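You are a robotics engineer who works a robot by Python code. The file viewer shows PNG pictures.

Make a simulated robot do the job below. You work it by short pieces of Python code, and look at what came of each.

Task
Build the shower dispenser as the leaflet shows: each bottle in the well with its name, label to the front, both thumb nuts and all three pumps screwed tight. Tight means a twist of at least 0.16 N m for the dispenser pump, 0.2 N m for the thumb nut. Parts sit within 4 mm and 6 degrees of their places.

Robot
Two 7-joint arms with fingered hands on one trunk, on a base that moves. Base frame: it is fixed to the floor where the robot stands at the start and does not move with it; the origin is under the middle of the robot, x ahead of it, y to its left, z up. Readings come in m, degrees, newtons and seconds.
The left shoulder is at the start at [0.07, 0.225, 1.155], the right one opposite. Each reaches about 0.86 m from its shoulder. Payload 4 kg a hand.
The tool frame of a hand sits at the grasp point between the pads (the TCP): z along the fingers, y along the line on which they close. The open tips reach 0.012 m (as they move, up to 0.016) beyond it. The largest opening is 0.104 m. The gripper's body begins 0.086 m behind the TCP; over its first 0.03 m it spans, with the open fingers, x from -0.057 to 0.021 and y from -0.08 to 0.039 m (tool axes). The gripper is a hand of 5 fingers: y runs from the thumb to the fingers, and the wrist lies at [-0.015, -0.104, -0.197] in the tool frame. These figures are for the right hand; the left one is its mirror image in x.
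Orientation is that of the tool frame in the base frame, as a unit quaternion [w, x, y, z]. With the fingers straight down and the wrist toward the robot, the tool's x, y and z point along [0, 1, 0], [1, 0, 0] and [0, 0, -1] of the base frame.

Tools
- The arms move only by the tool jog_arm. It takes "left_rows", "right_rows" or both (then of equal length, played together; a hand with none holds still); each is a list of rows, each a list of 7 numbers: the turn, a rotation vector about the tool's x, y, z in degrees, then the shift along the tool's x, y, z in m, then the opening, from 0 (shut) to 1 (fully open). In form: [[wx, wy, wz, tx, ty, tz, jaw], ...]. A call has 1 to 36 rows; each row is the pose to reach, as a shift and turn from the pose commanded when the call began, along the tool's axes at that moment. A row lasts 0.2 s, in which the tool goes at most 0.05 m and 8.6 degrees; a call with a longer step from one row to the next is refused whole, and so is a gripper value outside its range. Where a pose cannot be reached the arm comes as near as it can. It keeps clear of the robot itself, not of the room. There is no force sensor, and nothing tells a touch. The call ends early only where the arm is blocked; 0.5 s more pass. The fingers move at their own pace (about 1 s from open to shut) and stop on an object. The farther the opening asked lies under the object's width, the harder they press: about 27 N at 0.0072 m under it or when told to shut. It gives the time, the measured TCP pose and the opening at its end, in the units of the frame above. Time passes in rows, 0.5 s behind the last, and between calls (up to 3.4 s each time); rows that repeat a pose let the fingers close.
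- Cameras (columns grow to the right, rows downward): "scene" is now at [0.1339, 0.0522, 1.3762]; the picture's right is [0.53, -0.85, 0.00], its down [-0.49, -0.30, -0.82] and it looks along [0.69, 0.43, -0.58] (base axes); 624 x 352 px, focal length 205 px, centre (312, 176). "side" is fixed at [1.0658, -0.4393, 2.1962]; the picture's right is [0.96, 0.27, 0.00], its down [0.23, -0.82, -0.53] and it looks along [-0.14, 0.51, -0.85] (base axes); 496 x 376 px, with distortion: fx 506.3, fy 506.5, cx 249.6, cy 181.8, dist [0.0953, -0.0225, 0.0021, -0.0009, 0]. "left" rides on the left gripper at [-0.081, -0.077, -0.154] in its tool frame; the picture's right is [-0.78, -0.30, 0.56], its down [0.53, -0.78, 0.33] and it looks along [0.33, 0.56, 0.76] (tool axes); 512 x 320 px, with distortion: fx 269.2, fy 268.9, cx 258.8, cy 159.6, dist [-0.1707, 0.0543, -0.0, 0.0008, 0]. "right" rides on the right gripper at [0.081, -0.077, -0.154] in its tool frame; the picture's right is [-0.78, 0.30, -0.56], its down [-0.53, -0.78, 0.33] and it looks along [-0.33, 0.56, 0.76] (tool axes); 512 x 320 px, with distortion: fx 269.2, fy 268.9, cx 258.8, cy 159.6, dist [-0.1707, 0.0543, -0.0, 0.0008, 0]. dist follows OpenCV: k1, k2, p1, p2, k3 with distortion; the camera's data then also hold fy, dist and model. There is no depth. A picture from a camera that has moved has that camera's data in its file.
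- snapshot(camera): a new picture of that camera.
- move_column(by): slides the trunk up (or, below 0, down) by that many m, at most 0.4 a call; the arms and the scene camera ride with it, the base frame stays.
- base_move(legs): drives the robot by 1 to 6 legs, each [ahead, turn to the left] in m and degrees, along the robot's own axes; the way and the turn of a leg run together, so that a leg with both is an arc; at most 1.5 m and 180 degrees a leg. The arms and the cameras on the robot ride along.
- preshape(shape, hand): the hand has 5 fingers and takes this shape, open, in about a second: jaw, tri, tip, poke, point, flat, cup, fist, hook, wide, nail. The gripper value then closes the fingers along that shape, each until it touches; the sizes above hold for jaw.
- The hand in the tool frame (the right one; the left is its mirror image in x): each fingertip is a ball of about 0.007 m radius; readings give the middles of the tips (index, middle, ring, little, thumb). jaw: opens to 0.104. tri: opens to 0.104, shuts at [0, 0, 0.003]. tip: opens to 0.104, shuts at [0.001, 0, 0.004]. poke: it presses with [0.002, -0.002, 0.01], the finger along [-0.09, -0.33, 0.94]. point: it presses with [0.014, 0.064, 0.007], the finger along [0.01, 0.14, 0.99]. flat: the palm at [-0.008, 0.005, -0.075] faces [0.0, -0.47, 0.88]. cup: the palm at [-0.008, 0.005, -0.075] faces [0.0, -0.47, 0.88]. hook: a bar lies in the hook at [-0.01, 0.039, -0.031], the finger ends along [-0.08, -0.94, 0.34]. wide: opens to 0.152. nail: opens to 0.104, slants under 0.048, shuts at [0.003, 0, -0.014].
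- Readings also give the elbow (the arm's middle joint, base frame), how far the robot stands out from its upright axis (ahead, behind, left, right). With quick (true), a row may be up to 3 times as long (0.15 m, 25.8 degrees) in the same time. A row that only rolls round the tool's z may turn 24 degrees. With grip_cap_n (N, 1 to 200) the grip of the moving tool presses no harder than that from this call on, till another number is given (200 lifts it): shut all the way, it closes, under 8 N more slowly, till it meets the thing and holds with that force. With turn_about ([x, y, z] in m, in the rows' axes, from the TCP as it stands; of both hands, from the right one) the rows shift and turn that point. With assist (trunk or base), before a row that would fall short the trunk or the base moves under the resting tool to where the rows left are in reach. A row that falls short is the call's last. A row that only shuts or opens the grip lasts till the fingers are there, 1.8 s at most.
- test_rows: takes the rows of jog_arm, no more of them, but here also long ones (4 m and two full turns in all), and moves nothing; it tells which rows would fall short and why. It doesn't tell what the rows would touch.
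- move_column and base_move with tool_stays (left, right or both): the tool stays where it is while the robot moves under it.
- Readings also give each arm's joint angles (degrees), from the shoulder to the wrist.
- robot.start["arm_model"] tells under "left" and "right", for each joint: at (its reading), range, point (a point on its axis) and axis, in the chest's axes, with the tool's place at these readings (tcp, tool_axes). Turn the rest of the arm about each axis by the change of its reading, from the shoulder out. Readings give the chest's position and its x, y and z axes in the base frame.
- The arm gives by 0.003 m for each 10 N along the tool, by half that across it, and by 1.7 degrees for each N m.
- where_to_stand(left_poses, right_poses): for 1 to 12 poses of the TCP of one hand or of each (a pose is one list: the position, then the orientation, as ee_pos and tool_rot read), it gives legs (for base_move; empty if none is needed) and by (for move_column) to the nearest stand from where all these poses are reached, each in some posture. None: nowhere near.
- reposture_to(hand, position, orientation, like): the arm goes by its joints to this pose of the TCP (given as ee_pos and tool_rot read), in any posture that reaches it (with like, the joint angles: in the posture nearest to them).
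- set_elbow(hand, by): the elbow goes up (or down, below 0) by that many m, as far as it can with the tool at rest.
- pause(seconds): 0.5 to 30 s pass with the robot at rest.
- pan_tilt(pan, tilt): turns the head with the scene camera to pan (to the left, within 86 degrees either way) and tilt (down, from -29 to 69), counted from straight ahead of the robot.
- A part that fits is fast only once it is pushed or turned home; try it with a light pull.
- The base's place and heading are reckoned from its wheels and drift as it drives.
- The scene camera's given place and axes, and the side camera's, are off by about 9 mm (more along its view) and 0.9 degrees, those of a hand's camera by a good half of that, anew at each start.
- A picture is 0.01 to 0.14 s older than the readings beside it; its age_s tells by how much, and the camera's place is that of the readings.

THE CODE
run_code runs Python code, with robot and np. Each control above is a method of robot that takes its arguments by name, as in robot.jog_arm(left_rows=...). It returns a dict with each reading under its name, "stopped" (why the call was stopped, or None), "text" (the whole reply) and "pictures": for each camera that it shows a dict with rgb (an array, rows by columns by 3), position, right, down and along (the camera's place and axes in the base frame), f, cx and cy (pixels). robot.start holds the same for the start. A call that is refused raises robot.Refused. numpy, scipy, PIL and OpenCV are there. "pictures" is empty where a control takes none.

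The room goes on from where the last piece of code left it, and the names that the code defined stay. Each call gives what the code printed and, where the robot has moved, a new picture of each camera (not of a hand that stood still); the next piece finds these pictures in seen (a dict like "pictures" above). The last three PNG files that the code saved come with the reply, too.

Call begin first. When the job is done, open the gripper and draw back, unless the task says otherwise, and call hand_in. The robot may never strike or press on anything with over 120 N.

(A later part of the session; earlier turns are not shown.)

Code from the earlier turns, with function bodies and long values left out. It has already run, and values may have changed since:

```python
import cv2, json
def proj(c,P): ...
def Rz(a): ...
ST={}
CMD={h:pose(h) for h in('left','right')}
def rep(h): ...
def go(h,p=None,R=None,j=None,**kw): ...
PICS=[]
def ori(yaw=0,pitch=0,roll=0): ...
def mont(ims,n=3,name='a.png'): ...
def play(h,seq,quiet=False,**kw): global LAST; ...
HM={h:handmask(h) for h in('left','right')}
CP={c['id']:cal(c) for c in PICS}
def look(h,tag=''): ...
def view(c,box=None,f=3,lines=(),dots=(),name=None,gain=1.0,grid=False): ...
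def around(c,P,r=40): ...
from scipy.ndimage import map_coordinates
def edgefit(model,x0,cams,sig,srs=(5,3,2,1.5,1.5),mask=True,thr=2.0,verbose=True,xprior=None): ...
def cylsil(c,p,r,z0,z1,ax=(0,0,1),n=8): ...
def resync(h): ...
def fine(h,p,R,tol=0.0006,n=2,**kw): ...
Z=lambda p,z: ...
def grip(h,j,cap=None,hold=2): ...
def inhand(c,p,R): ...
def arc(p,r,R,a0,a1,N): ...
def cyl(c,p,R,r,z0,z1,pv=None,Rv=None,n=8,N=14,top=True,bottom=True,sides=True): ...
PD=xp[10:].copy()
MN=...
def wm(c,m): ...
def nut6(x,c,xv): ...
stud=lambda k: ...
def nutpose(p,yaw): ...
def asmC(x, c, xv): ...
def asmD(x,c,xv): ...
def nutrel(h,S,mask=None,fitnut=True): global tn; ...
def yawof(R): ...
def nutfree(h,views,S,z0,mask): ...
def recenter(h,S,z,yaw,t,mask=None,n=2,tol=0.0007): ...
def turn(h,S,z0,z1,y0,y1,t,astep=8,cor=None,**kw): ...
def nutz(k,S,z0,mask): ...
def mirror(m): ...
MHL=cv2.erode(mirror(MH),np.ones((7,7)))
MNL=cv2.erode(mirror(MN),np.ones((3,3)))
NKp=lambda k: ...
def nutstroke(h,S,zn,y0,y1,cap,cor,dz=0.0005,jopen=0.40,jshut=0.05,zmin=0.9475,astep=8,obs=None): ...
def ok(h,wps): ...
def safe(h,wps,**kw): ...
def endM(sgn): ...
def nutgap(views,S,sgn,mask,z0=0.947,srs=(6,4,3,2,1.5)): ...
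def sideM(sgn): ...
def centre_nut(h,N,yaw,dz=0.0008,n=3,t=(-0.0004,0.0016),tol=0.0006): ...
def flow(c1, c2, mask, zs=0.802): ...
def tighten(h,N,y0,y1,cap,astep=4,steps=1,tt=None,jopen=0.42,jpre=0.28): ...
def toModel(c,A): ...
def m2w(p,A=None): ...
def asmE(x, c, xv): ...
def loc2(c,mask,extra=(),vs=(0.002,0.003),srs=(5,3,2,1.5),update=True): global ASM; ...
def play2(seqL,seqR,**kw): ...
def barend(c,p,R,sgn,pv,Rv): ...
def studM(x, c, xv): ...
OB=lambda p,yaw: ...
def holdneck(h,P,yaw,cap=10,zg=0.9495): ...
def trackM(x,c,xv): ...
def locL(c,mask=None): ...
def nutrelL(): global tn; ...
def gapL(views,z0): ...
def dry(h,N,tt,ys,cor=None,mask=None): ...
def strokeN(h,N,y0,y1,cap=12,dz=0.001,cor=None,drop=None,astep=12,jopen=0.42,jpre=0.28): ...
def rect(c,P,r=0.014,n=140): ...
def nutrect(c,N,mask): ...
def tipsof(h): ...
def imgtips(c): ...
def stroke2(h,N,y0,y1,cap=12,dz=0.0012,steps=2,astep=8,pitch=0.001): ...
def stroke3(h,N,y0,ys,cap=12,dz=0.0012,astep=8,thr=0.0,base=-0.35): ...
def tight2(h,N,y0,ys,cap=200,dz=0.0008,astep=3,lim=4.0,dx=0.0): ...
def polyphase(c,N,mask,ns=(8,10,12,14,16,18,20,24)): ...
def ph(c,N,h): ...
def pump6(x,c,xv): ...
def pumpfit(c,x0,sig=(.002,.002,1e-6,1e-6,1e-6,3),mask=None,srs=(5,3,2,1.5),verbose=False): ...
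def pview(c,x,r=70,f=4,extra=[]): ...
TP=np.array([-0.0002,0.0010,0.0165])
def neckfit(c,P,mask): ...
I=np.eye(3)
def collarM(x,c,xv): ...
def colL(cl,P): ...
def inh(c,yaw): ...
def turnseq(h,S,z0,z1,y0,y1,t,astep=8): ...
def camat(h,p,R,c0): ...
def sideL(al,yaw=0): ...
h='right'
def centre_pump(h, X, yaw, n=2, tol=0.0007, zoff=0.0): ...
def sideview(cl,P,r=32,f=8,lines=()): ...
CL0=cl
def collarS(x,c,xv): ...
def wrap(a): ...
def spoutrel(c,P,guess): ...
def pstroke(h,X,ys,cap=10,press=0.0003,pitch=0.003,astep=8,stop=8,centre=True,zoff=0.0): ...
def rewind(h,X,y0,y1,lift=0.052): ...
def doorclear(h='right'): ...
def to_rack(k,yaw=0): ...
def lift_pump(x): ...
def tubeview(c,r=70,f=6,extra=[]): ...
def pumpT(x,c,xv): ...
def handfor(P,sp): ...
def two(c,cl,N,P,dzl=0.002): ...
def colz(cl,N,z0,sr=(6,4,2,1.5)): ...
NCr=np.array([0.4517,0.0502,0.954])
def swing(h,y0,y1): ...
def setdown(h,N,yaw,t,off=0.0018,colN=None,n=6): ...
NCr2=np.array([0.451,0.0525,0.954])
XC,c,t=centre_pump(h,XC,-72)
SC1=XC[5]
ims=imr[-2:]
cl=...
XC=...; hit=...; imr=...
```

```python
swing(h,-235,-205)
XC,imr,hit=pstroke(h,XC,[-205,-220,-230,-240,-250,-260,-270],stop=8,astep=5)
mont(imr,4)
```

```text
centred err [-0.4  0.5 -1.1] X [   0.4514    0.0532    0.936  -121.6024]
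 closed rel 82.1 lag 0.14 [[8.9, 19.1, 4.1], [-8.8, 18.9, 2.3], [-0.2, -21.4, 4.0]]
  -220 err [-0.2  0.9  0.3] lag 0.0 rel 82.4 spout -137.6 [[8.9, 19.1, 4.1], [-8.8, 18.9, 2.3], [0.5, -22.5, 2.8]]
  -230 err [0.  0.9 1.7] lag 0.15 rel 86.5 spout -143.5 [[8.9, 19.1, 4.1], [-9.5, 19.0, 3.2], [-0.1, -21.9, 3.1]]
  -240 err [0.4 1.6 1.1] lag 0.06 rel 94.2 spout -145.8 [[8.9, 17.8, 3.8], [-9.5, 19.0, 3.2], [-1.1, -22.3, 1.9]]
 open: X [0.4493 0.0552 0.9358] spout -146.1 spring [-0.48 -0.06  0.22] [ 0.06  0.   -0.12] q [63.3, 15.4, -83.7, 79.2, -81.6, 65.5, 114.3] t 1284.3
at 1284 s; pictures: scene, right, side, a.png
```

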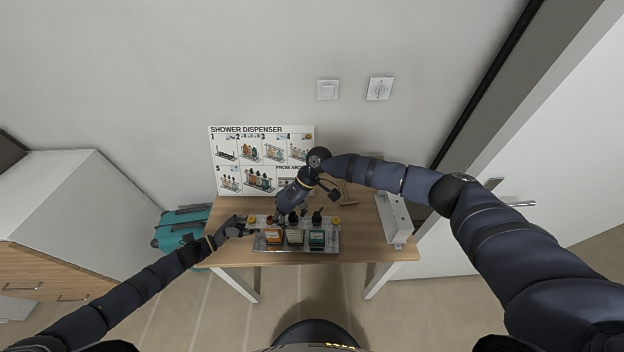

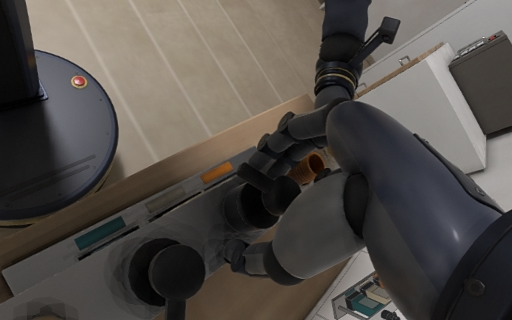

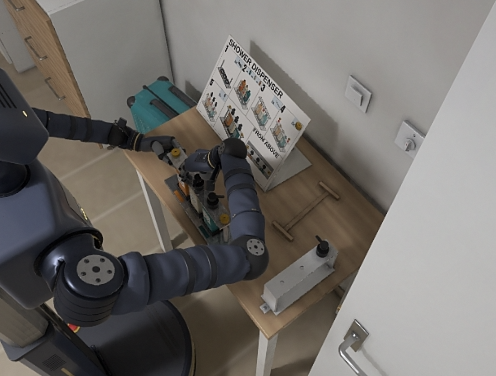

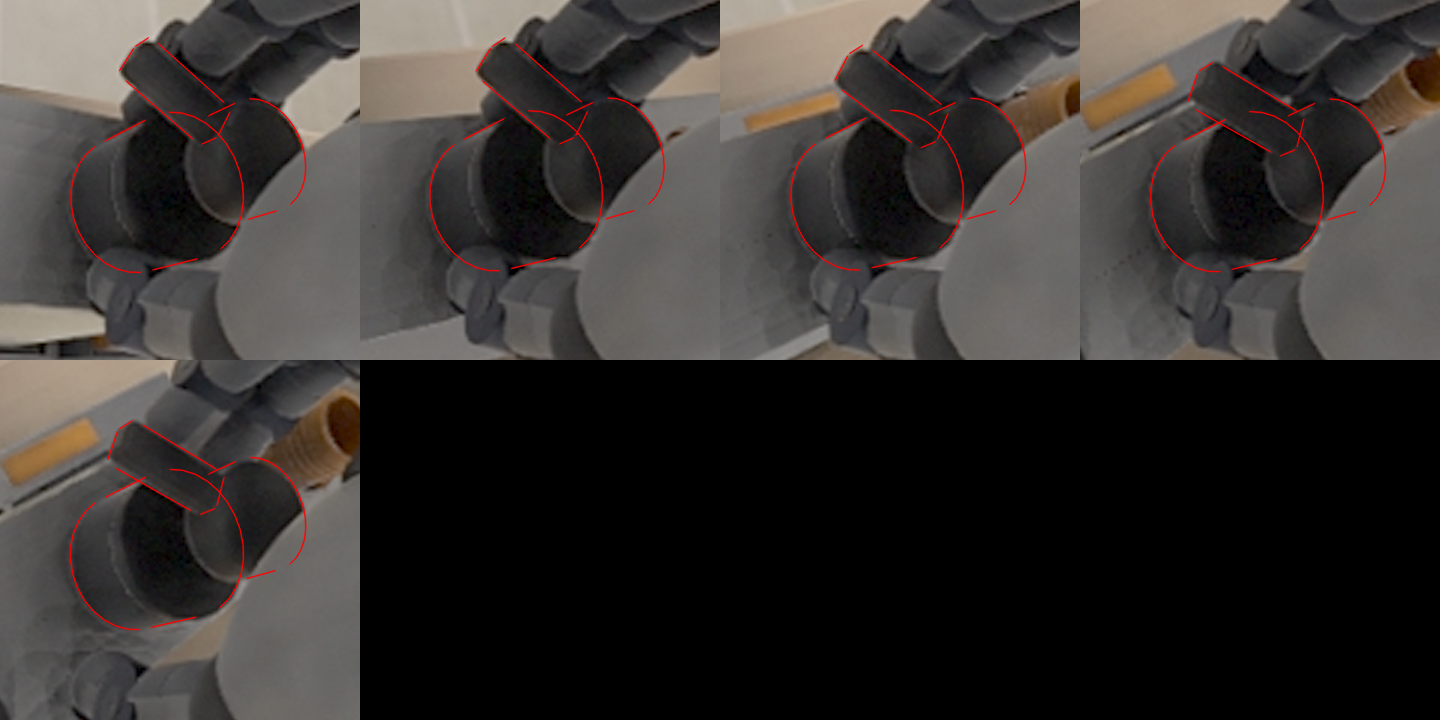

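```python
grip('left',0.0,16,hold=2)
def ptight(h,X,y0,ys,cap=200,astep=3,lim=0.003,zoff=0.0):
    X,c0,t=centre_pump(h,X,y0,n=3,tol=0.0005,zoff=zoff); s0=X[5]
    p,R=CMD[h]; play(h,[(p,R,0.36),(p,R,0),(p,R,0),(p,R,0)],quiet=True,grip_cap_n=cap); ax=p+R@t
    c=look(h); l0=wrap(yawof(c['tR2'])-y0); imr=[pview(c0,X,r=60,f=3),view(c,around(c,c['tp2']-[0,0,-0.0055],60),3,gain=1.7)]; print(' closed lag',round(l0,2),tipsof(h)); a=y0
    for b in ys:
        turn(h,ax,ax[2],ax[2],a,b,t,astep=astep,quiet=True); a=b; c=look(h)
        x=pumpfit(c,X+[0,0,0,0,0,(b-y0)/2],sig=(.003,.003,1e-6,1e-6,1e-6,6),srs=(7,5,3,2,1.5)); d=inhand(c,x[:3],I)[0]-t
        print(' ',b,'err',np.round((c['tp2']-CMD[h][0])*1000,1),'dlag',round(wrap(yawof(c['tR2'])-b)-l0,2),'spout',round(wrap(x[5]),1),'off',np.round(d*1000,1),tipsof(h))
        imr.append(view(c,around(c,c['tp2']-[0,0,-0.0055],60),3,pump6(x,c,x),gain=1.7))
        if np.linalg.norm(d[:2])>lim: break
    p,R=CMD[h]; play(h,[(p,R,0.5)]*2,quiet=True); c2=look(h)
    best=None
    X=pumpfit(c2,X+[0,0,0,0,0,(x[5]-X[5])],sig=(.002,.002,1e-6,1e-6,1e-6,6),srs=(7,5,3,2,1.5)); imr.append(pview(c2,X,r=60,f=3))
    print(' open: X',X[:3],'spout',round(s0,1),'->',round(X[5],1),'spring',*[np.round(v,2) for v in flow(c,c2,HM[h])],'t',ST['time_s'])
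    return X,imr
swing(h,-240,-230)
XC,imr=ptight(h,XC,-230,[-238,-246,-252],cap=200)
mont(imr,3)
```

```text
left width 0.0027 tips [[-8.0, 5.2, 3.5], [13.1, 6.1, 3.5], [-0.4, -8.5, 2.0]]
centred err [ 0.   0.3 -0.5] X [   0.4512    0.0547    0.9358 -147.8756]
 closed lag 0.04 [[8.1, 19.6, 2.9], [-10.4, 19.6, 2.7], [-0.6, -18.9, 2.4]]
  -238 err [-0.5 -1.   0.3] dlag -0.08 spout -154.9 off [ 0.6  1.9 -0.3] [[8.1, 19.6, 2.9], [-9.3, 20.0, 3.7], [-1.0, -19.8, 2.0]]
  -246 err [-0.5 -1.3  1.2] dlag 0.05 spout -155.0 off [0.7 1.5 0.7] [[8.1, 19.6, 2.9], [-9.3, 20.0, 3.7], [-1.0, -19.8, 2.0]]
  -252 err [ 0.  -1.5  0.8] dlag -0.0 spout -165.4 off [1.2 1.8 0.3] [[8.1, 19.6, 2.9], [-9.3, 20.0, 3.7], [0.3, -18.9, 2.0]]
 open: X [0.4498 0.0556 0.9358] spout -147.9 -> -169.8 spring [-1.28 -0.   -0.06] [-0.03  0.03  0.14] t 1294.1
at 1294 s; pictures: scene, right, side, a.png
```

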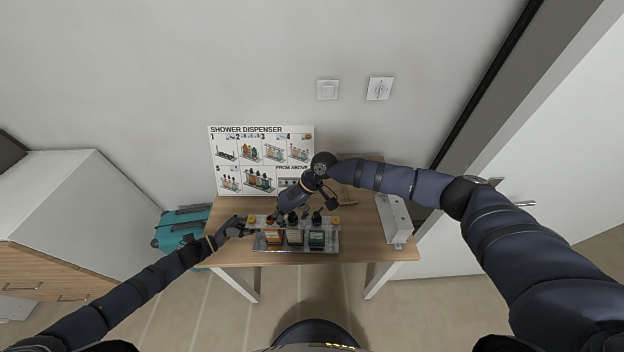

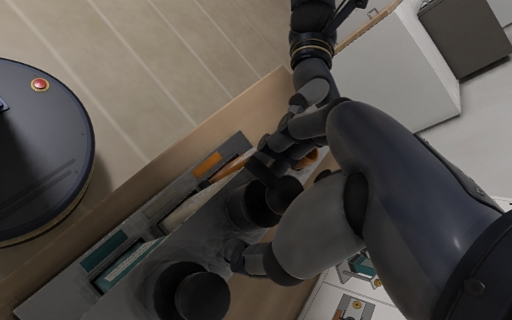

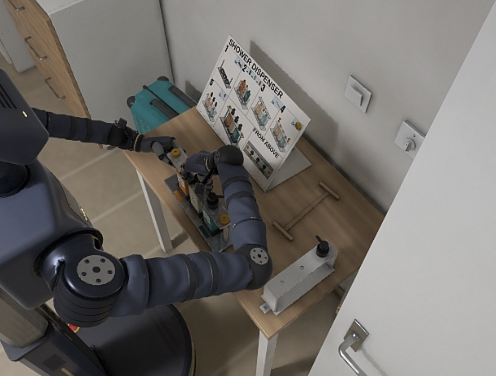

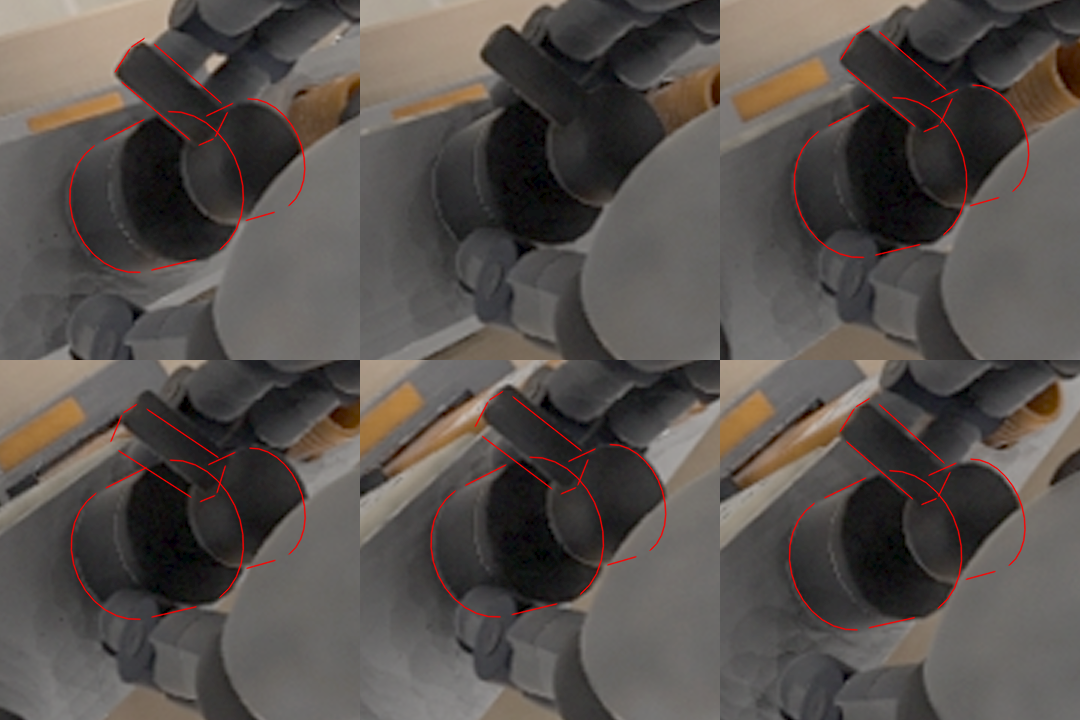

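```python
cl=look('left'); rep('left'); print(tipsof('left'))
mont([view(CL0,(160,100,400,300),4,gain=1.4),view(cl,(160,100,400,300),4,gain=1.4)],2)
print(flow(CL0,cl,MHL))
```

```text
left p [0.4564 0.1814 0.8919] err mm [-2.1 -5.3 -0.2] rot err [-0.14 -0.24 -0.39] w 0.0017 q [5.0, 46.0, -41.0, 77.6, -12.9, 37.6, 129.2] elb [0.11 0.45 1.1 ] t 1294.1
[[-8.0, 5.2, 3.5], [9.8, 5.9, 2.8], [0.0, -7.2, 1.9]]
(array([-1.1029, -3.9545,  0.8478]), array([-0.38  ,  0.1336, -0.7114]))
at 1294 s; pictures: a.png
```

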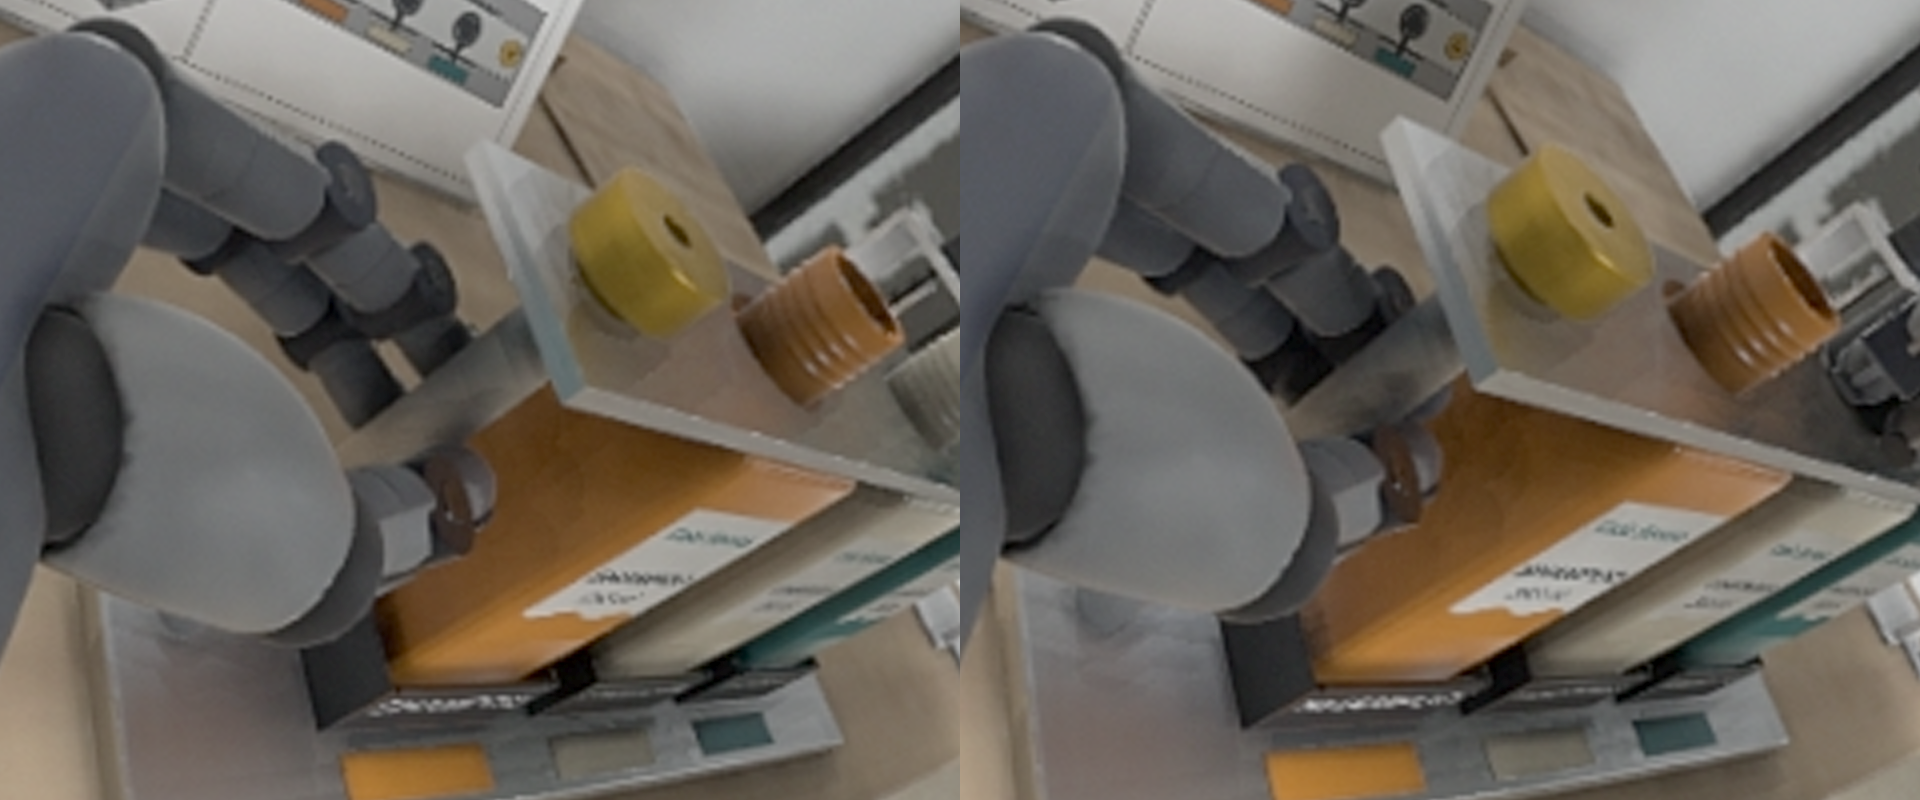

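```python
c0=look('right'); cl0=look('left')
grip('left',0.2,6,hold=2); grip('left',0.42,hold=2)
c=look('right'); cl=look('left'); rep('left')
print('left hand spring',flow(cl0,cl,MHL))
d=np.abs(c['rgb'].astype(int)-c0['rgb'].astype(int))
x=edgefit(nut6,[0.459,0.189,0.9495,0,0],[wm(cl,MHL)],(.003,.003,.002,1e-6,1e-6),srs=(6,4,3,2,1.5))
mont([view(cl,(160,100,400,300),4,nut6(x,cl,x)+cyl(cl,Z(x[:3],0.81),I,0.006,0,0.118),gain=1.4),cv2.resize(np.clip(d*4,0,255).astype(np.uint8),(960,800))],2)
```

```text
left width 0.0232 tips [[-7.9, 16.5, 4.1], [8.1, 18.1, 2.5], [0.5, -18.8, 2.9]]
left width 0.0445 tips [[-8.1, 29.3, 3.9], [8.1, 28.7, 3.5], [0.1, -30.2, 3.2]]
left p [0.4588 0.1864 0.892 ] err mm [ 0.3 -0.3 -0.1] rot err [-0.11 -0.09 -0.04] w 0.0445 q [5.0, 46.4, -40.9, 77.3, -12.8, 37.8, 129.3] elb [0.11 0.46 1.1 ] t 1296.7
left hand spring (array([0.5618, 5.8436, 0.5153]), array([0.064 , 0.0695, 0.6114]))
fit [0.4587 0.1863 0.9501 0.     0.    ] n 54 rms px 0.43
at 1297 s; pictures: scene, left, side, a.png
```

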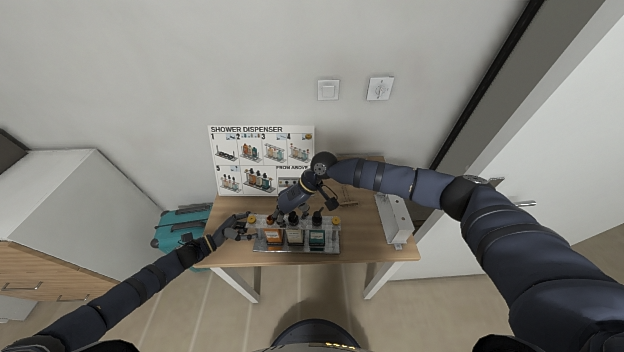

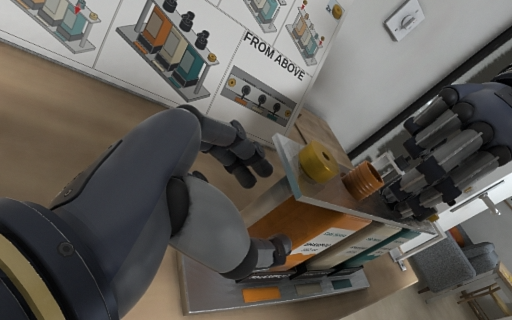

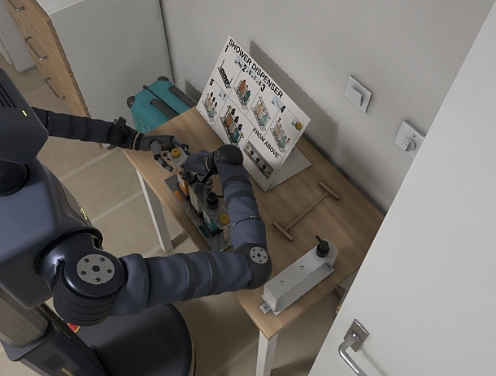

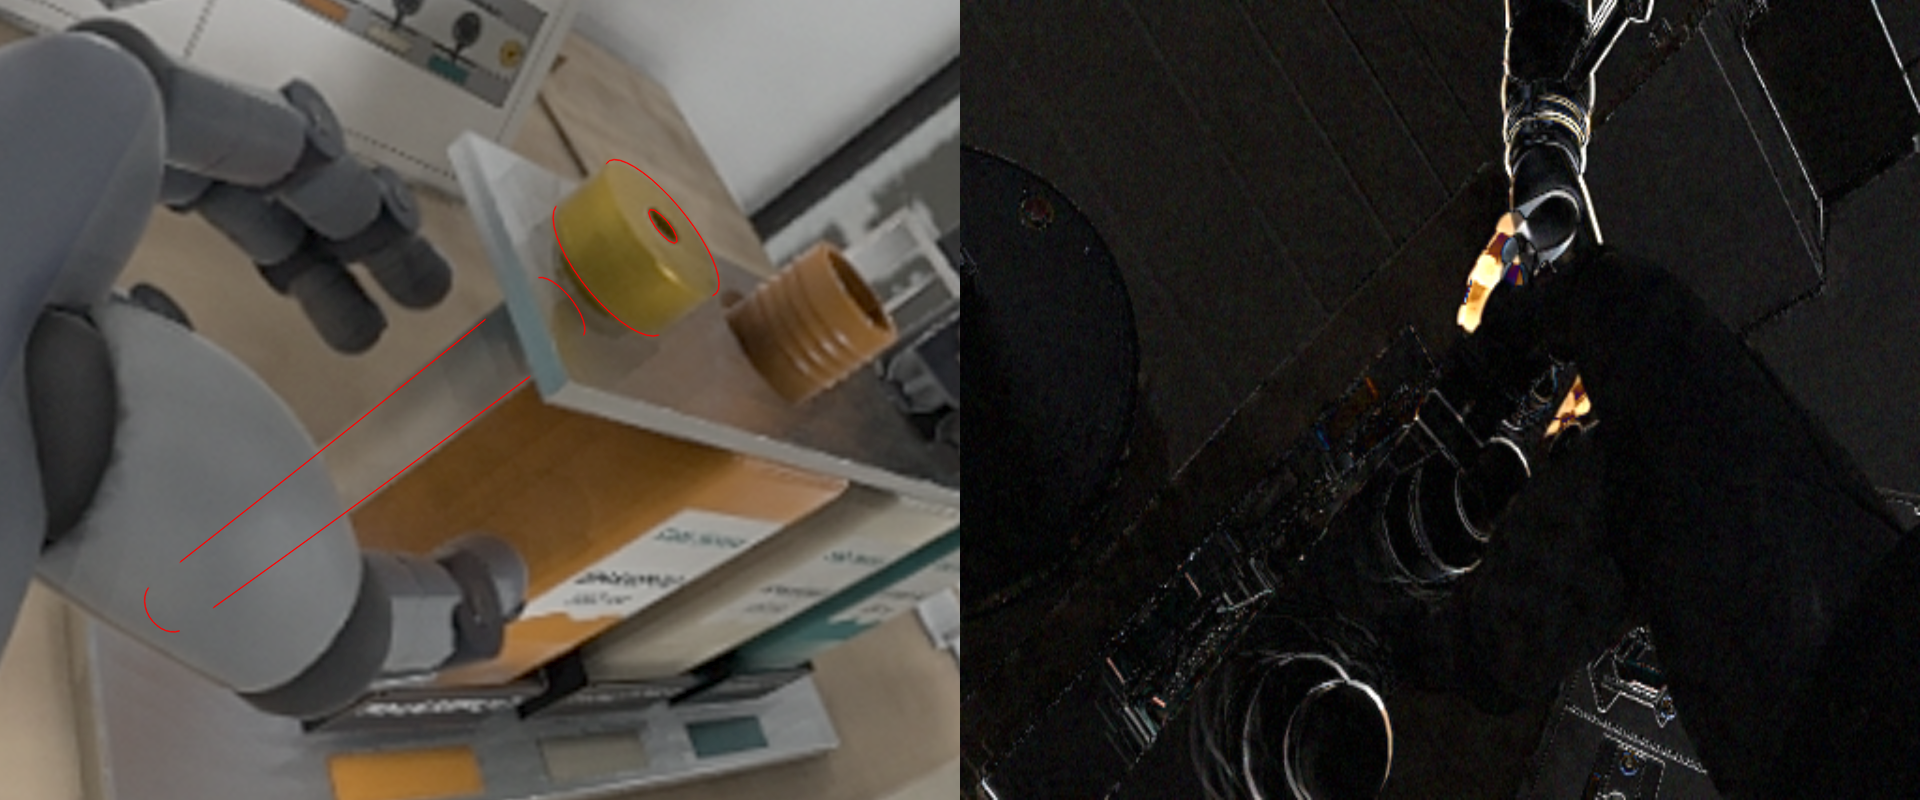

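```python
Rs=sideL(12,0)
cl=fine('left',np.array([0.4587,0.1928,0.8915]),Rs,n=2,step=0.004)
cl0=cl; grip('left',0.2,10,hold=2); grip('left',0.0,10,hold=3)
cl=look('left'); print('shift on closing',flow(cl0,cl,MHL)); CL0=cl
view(cl,(160,100,400,300),4,gain=1.4,name='a.png');
```

```text
left fine err mm [-0.9 -1.6  0.2] deg [ 0.04 -0.04 -0.24] w 0.0445 q [5.3, 46.9, -41.2, 76.8, -12.8, 38.9, 129.6] t 1297.9
left width 0.0187 tips [[-8.1, 17.2, 3.9], [9.7, 16.7, 4.4], [-0.2, -17.6, 2.6]]
left width 0.008 tips [[-9.4, 9.5, 3.6], [8.8, 10.7, 4.5], [0.2, -12.4, 3.1]]
shift on closing (array([ 0.2291, -0.9575, -0.4597]), array([ 0.0151, -0.0102, -0.0511]))
at 1302 s; pictures: scene, left, side, a.png
```

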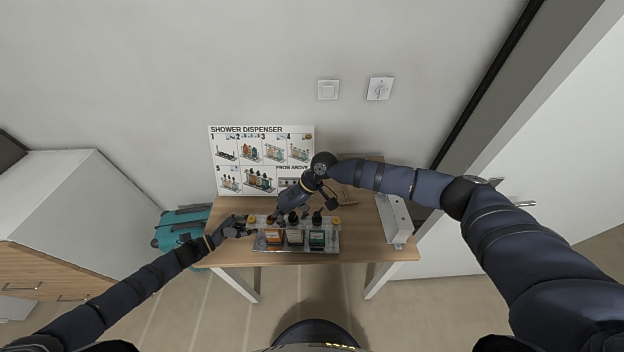

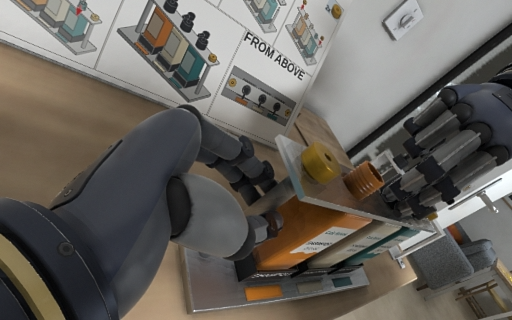

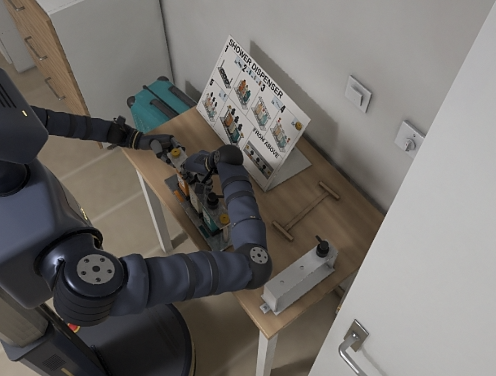

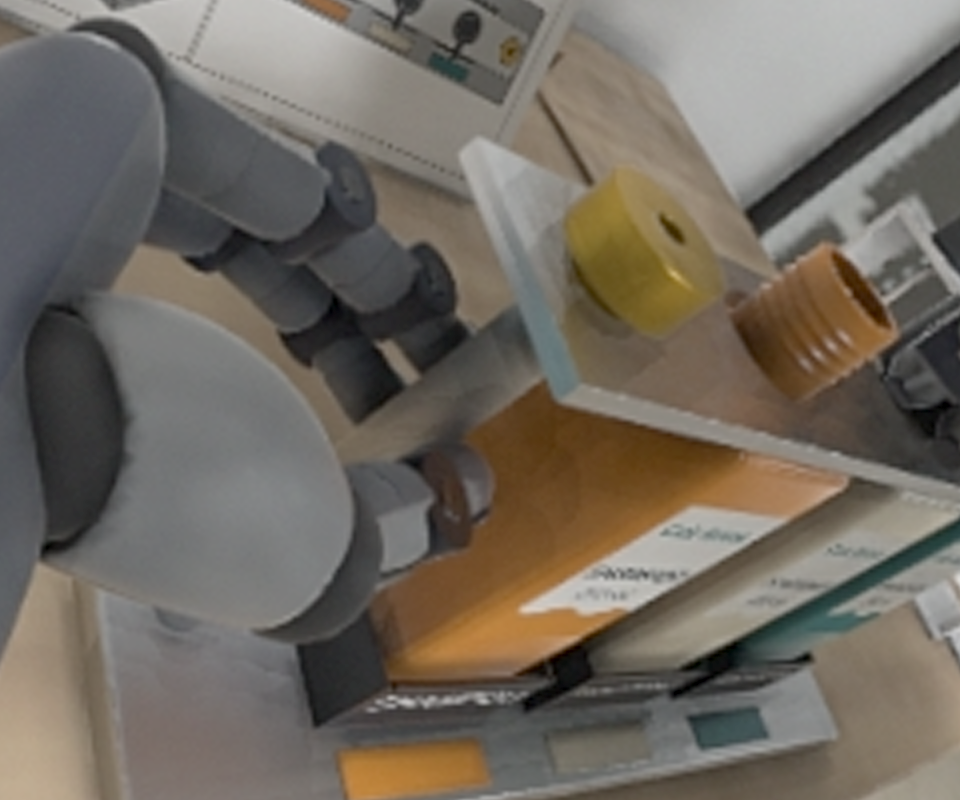

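```python
grip('left',0.3,hold=2); p,R=CMD['left']; go('left',p+[0,0.002,0],R); cl0=look('left')
grip('left',0.2,10,hold=2); grip('left',0.0,10,hold=3)
cl=look('left'); print('shift on closing',flow(cl0,cl,MHL),cl['tp2']); CL0=cl
view(cl,(160,100,400,300),4,gain=1.4,name='b.png');
```

```text
left width 0.0292 tips [[-9.1, 21.6, 4.2], [8.2, 23.7, 3.6], [0.4, -23.7, 2.9]]
left p [0.4576 0.1938 0.8912] err mm [-0.1  0.6 -0.5] rot err [-0.    0.08 -0.01] w 0.0292 q [5.4, 46.9, -41.1, 76.5, -12.7, 39.1, 129.6] elb [0.11 0.46 1.1 ] t 1303.9
left width 0.0221 tips [[-9.2, 16.9, 3.9], [8.3, 18.1, 4.1], [0.5, -18.6, 3.0]]
left width 0.0116 tips [[-8.7, 11.0, 3.0], [8.9, 10.3, 4.3], [0.3, -11.7, 1.3]]
shift on closing (array([-0.0671, -0.371 , -0.024 ]), array([ 0.0323, -0.0363, -0.0441])) [0.4573 0.1933 0.8913]
at 1307 s; pictures: scene, left, side, b.png
```

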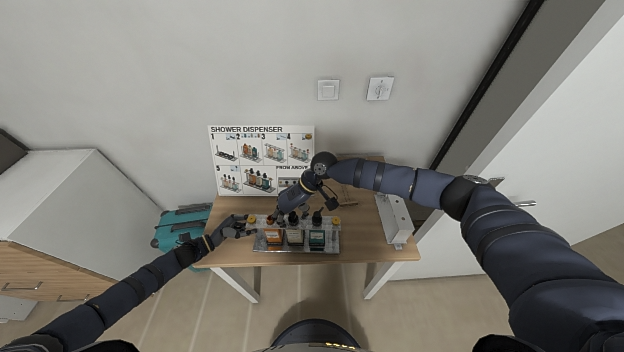

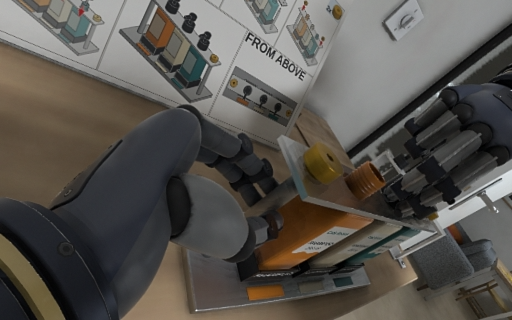

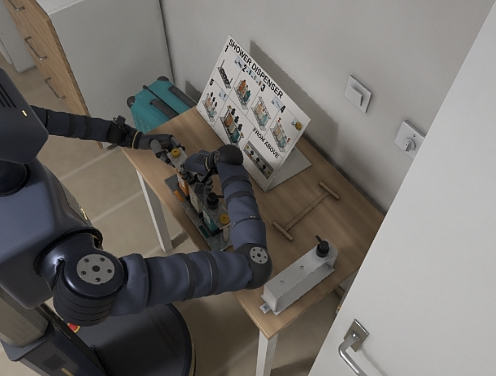

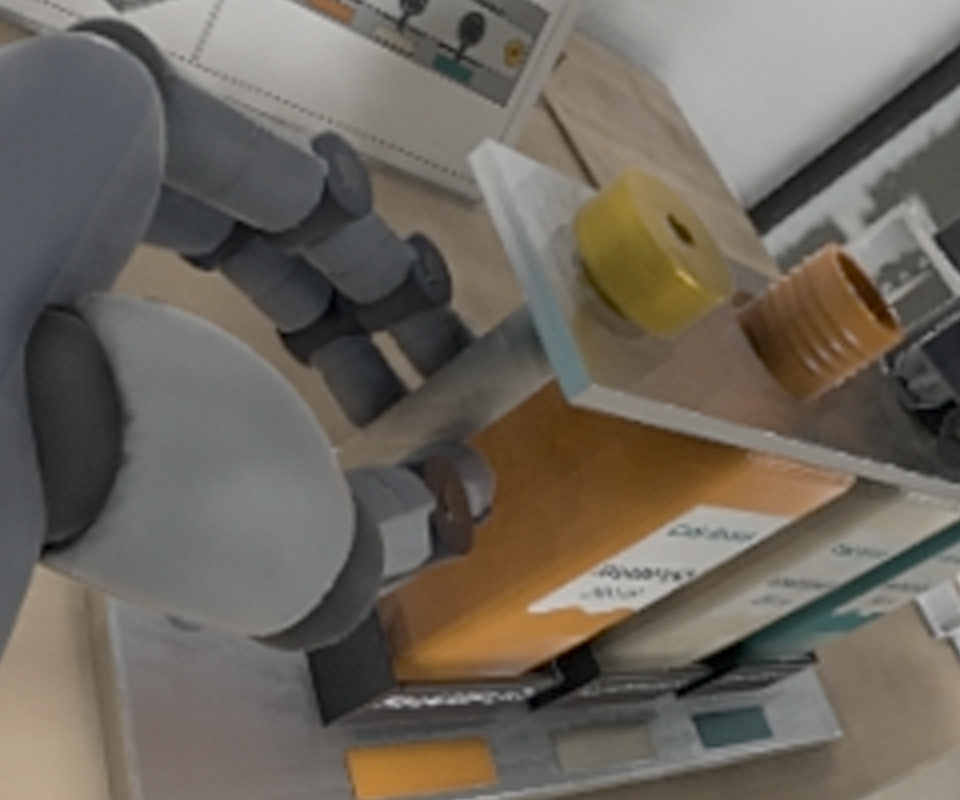

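```python
swing(h,-252,-256)
XC,imr=ptight(h,XC,-256,[-263,-270],cap=18)
mont(imr,3)
```

```text
centred err [-3.1 -2.7  1.2] X [   0.4504    0.0551    0.9358 -171.814 ]
 closed lag -0.16 [[8.6, 16.8, 3.9], [-9.3, 20.7, 3.0], [-0.6, -20.3, 2.5]]
  -263 err [ 0.6  1.4 -1.4] dlag 0.33 spout 177.9 off [-3.1  2.5 -0.2] [[9.0, 16.4, 4.2], [-9.3, 20.7, 3.0], [-1.8, -19.9, 3.7]]
 open: X [0.4497 0.055  0.9358] spout -171.8 -> -185.5 spring [ 0.44 -0.02  0.78] [ 0.1  -0.04 -0.03] t 1315.6
at 1316 s; pictures: scene, right, side, a.png
```

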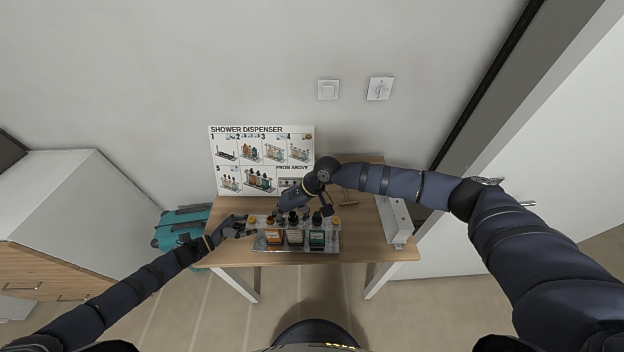

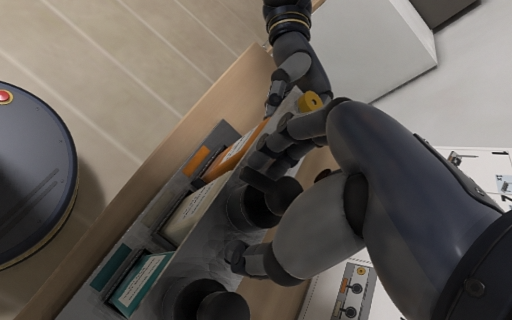

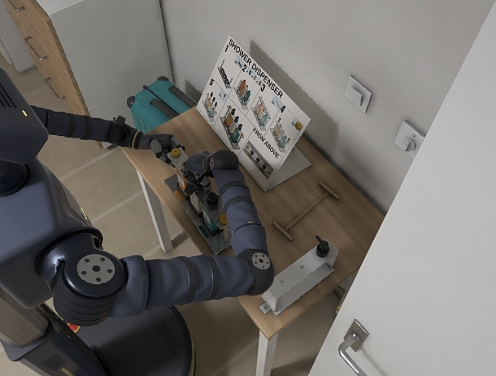

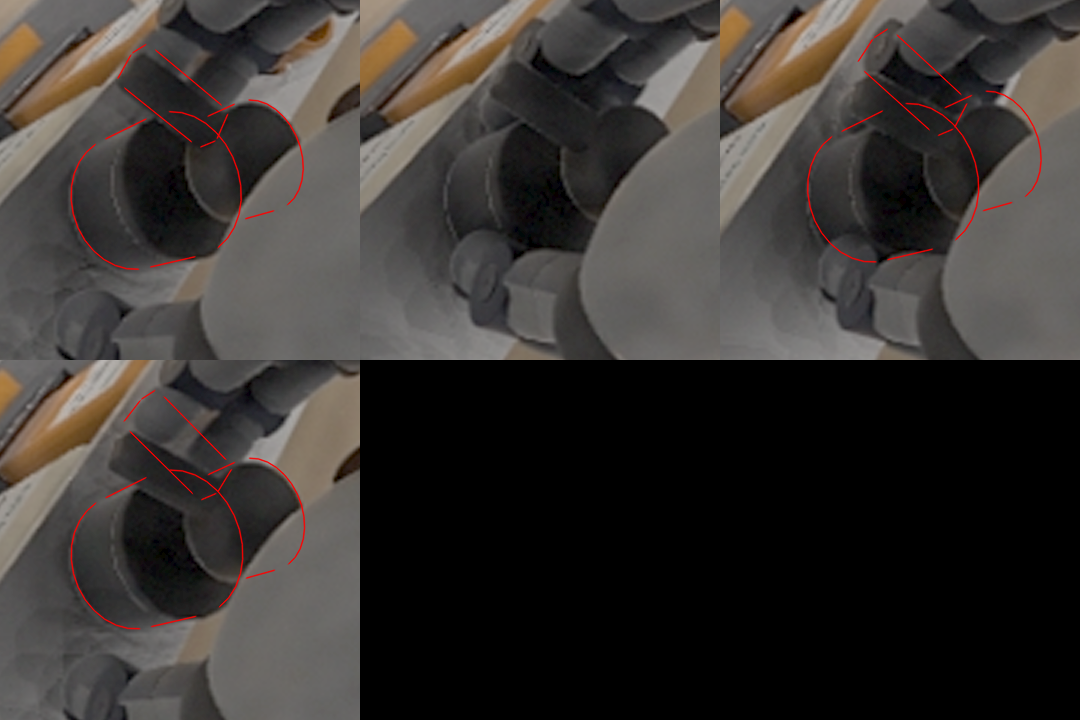

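```python
def bodyM(x,c,xv):
    return cyl(c,x[:3],I,PD[0],0,PD[1],xv[:3],I,top=False)+cyl(c,x[:3],I,PD[2],PD[3],PD[4],xv[:3],I,n=5,bottom=False)+[arc(x[:3]+[0,0,PD[1]],PD[0],I,a-70,a+70,14) for a in [np.degrees(np.arctan2(*(c['position']-xv[:3])[1::-1]))]][:0]
def spoutpoly(c,P,a):
    R=Rz(a); o=[]
    for r in (0.013,PD[5]):
        for th in np.linspace(0,2*np.pi,12,endpoint=False): o.append(P+R@[r,0.0041*np.cos(th),0.0453+0.0041*np.sin(th)])
    return cv2.convexHull(proj(c,np.array(o)).astype(np.float32))[:,0]
def spoutscan(c,P,a0,w=30):
    im=cv2.GaussianBlur(c['rgb'].astype(np.float32).mean(2),(0,0),0.5); sc=[]; A=np.arange(a0-w,a0+w+.1,1.)
    for a in A:
        R=Rz(a); ax=R[:,0]; L=cylsil(c,P+[0,0,0.0453],0.0040,0.015,PD[5]-0.001,ax,12); mid=proj(c,np.array([P+[0,0,0.0453]+ax*r for r in np.linspace(0.015,PD[5]-0.001,12)]))
        s=0
        for l in L:
            uv=proj(c,l); n=uv-mid; n/=np.linalg.norm(n,axis=1)[:,None]; f=lambda q:map_coordinates(im,[q[:,1],q[:,0]],order=1)
            s+=np.log1p(np.abs(f(uv+n*1.0)-f(uv-n*1.0))/4).mean()
        inn=np.concatenate([f(mid*(1-u)+proj(c,L[k])*u) for k in (0,1) for u in (0,0.5)]).reshape(4,-1)
        s-=np.log1p(inn.std(1).mean()/2)*1.0+max(0,inn.mean()-np.percentile(im,12))/60
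        sc.append(s)
    k=int(np.argmax(sc)); return A[k],sc[k]
def pumpfit2(c,X,w=25):
    mask=MN if c['cam']=='right' else MNL
    P=edgefit(bodyM,X[:3],[wm(c,mask)],(.002,.002,1e-6),srs=(5,3,2,1.5),verbose=False)
    a,s=spoutscan(c,P,X[5],w); x=edgefit(pump6,[*P,0,0,a],[wm(c,mask)],(.0005,.0005,1e-6,1e-6,1e-6,1.5),srs=(1.5,1.2),verbose=False); return x
R_=[CP[k['id']] for k in PICS if k['cam']=='right' and k['id'] in CP]
sel=R_[-20:]; ims=[]
for k in sel:
    x=pumpfit2(k,np.array([0.4505,0.055,0.9358,0,0,-165]),30); print(k['id'],round(yawof(k['tR2'])),np.round(x[:2],4),round(x[5],1)); ims.append(pview(k,x,r=60,f=3))
mont(ims,5)
```

```text
813 120 [0.4493 0.0553] -145.8
814 120 [0.4494 0.0554] -146.1
815 130 [0.4498 0.0545] -147.9
816 130 [0.4499 0.0544] -147.6
817 130 [0.4512 0.0548] -147.7
818 130 [0.4489 0.0549] -148.1
819 122 [0.4491 0.0554] -154.4
820 114 [0.4498 0.0561] -162.3
821 108 [0.4496 0.0549] -170.6
822 108 [0.4498 0.0556] -169.7
824 108 [0.4498 0.0556] -169.6
826 108 [0.451  0.0551] -169.6
834 108 [0.451 0.055] -169.9
835 104 [0.4504 0.0552] -169.1
836 104 [0.4499 0.0551] -169.3
837 104 [0.4509 0.0565] -169.4
838 104 [0.4504 0.0551] -170.0
839 104 [0.4514 0.0546] -164.2
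840 97 [0.452  0.0554] -168.3
841 97 [0.4499 0.0552] -165.3
at 1316 s; pictures: a.png
```

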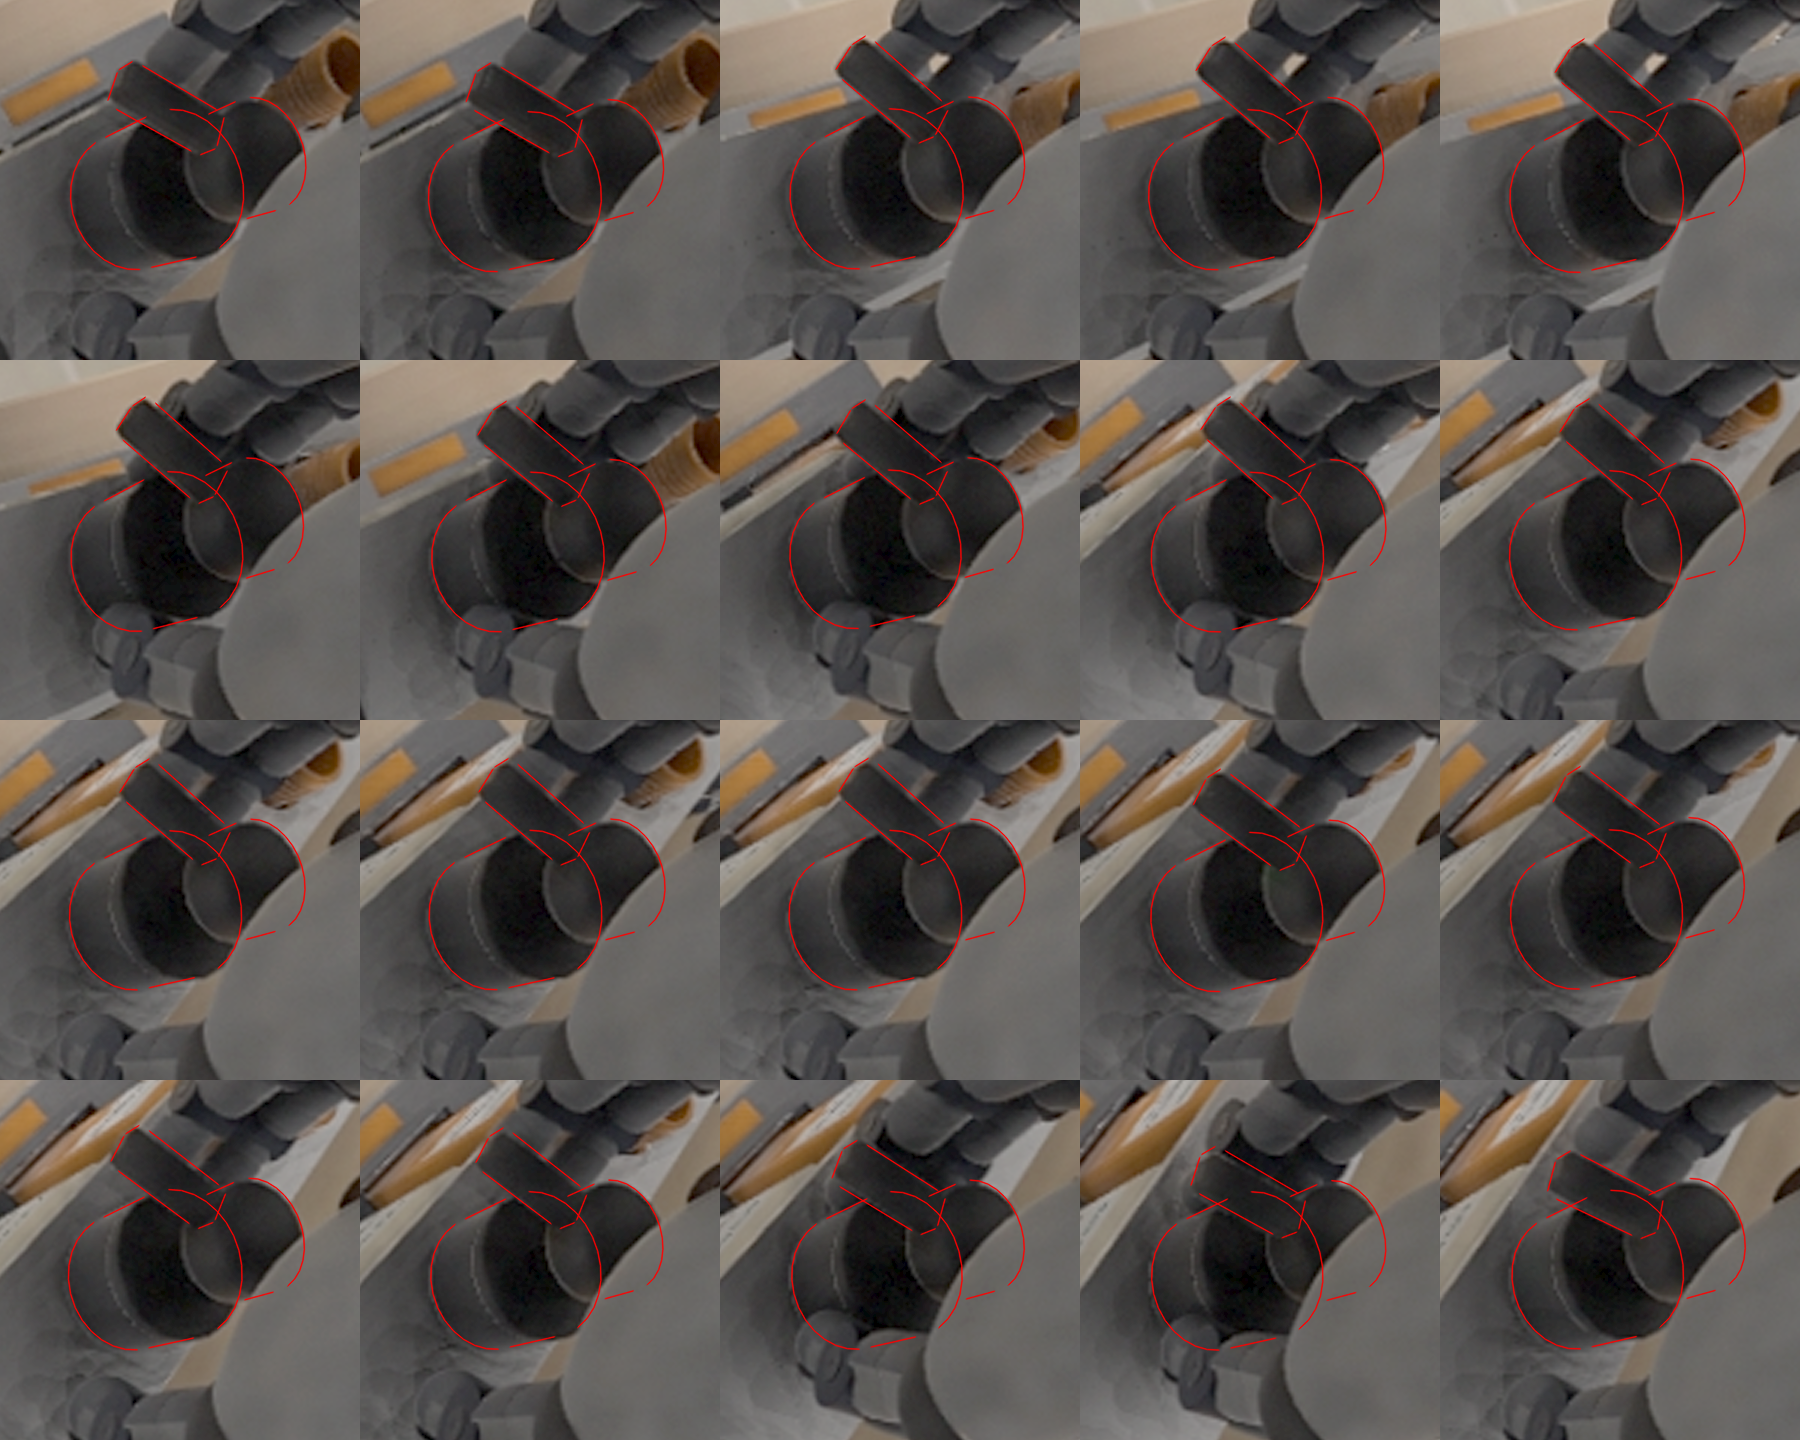

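```python
def centre_pump(h,X,yaw,n=5,tol=0.0009,zoff=0.0):
    R=ori(yaw); X=np.array(X,float); t=TP*[1 if h=='right' else -1,1,1]+[0,0,zoff]; n=max(n,5)
    for i in range(n+1):
        c=resync(h); X=pumpfit2(c,X,15)
        p=X[:3]-R@t; e=c['tp2']-p
        if (np.linalg.norm(e[:2])<tol*(1+0.25*i) and abs(e[2])<0.0014) or i==n: break
        go(h,p if abs(e[2])>0.004 else c['tp2']-0.8*e,R,quiet=True,step=0.008)
    print('centred',i,'err',np.round(e*1000,1),'X',X[[0,1,2,5]]); return X,c,t
def spoutrel(c,P,guess): return pumpfit2(c,np.array([*P,0,0,guess]),18)
def ptight(h,X,y0,ys,cap=200,astep=3,lim=0.0035,zoff=0.0,goal=None):
    X,c0,t=centre_pump(h,X,y0,tol=0.0007,zoff=zoff); s0=X[5]
    p,R=CMD[h]; play(h,[(p,R,0.36),(p,R,0),(p,R,0),(p,R,0)],quiet=True,grip_cap_n=cap); ax=p+R@t
    c=look(h); l0=wrap(yawof(c['tR2'])-y0); x=pumpfit2(c,X,12); imr=[pview(c0,X,r=60,f=3),pview(c,x,r=60,f=3)]; print(' closed lag',round(l0,2),'spout',round(wrap(x[5]),1),tipsof(h)); a=y0
    for b in ys:
        turn(h,ax,ax[2],ax[2],a,b,t,astep=astep,quiet=True); c=look(h)
        x=pumpfit2(c,x+[0,0,0,0,0,(b-a)/2],12); a=b; d=inhand(c,x[:3],I)[0]-t
        print(' ',b,'err',np.round((c['tp2']-CMD[h][0])*1000,1),'dlag',round(wrap(yawof(c['tR2'])-b)-l0,2),'spout',round(wrap(x[5]),1),'off',np.round(d*1000,1),tipsof(h))
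        imr.append(pview(c,x,r=60,f=3))
        if np.linalg.norm(d[:2])>lim or (goal is not None and wrap(x[5]-goal)<0): break
    p,R=CMD[h]; play(h,[(p,R,0.5)]*2,quiet=True); c2=look(h)
    X=pumpfit2(c2,x,12); imr.append(pview(c2,X,r=60,f=3))
    print(' open: X',X[:3],'spout',round(wrap(s0),1),'->',round(wrap(X[5]),1),'spring',*[np.round(v,2) for v in flow(c,c2,HM[h])],'t',ST['time_s'])
    return X,imr
XC[5]=-165
swing(h,-263,-248)
XC,imr=ptight(h,XC,-248,[-254,-260,-266,-272],cap=18,goal=175)
mont(imr,4)
```

```text
centred 2 err [-0.6  0.  -1. ] X [   0.4505    0.0554    0.9358 -167.0688]
 closed lag 0.17 spout -165.9 [[8.6, 16.7, 3.7], [-8.6, 17.6, 2.6], [-1.4, -21.9, 2.9]]
  -254 err [0.7 0.  0.7] dlag -0.4 spout -169.9 off [-0.6 -0.1 -0.4] [[8.6, 16.7, 3.7], [-9.4, 19.0, 3.2], [-1.6, -22.4, 3.3]]
  -260 err [0.4 0.3 1. ] dlag -0.04 spout -168.8 off [-1.5  0.2 -0.1] [[8.6, 16.7, 3.7], [-9.4, 19.0, 3.2], [-3.6, -22.0, 1.7]]
  -266 err [-1.2  0.5 -0.1] dlag 0.06 spout -169.8 off [-3.1 -0.8 -1.1] [[7.8, 15.5, 3.6], [-9.4, 19.0, 3.2], [4.0, -19.4, 2.0]]
  -272 err [-2.2  0.8  0.5] dlag 0.03 spout -171.8 off [-4.5 -1.  -0.5] [[8.8, 13.9, 4.1], [-9.4, 19.0, 3.2], [0.6, -21.0, 1.5]]
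 open: X [0.4515 0.055  0.9358] spout -167.1 -> -171.3 spring [2.01 0.04 0.19] [-0.02 -0.22 -0.33] t 1326.8
at 1327 s; pictures: scene, right, side, a.png
```

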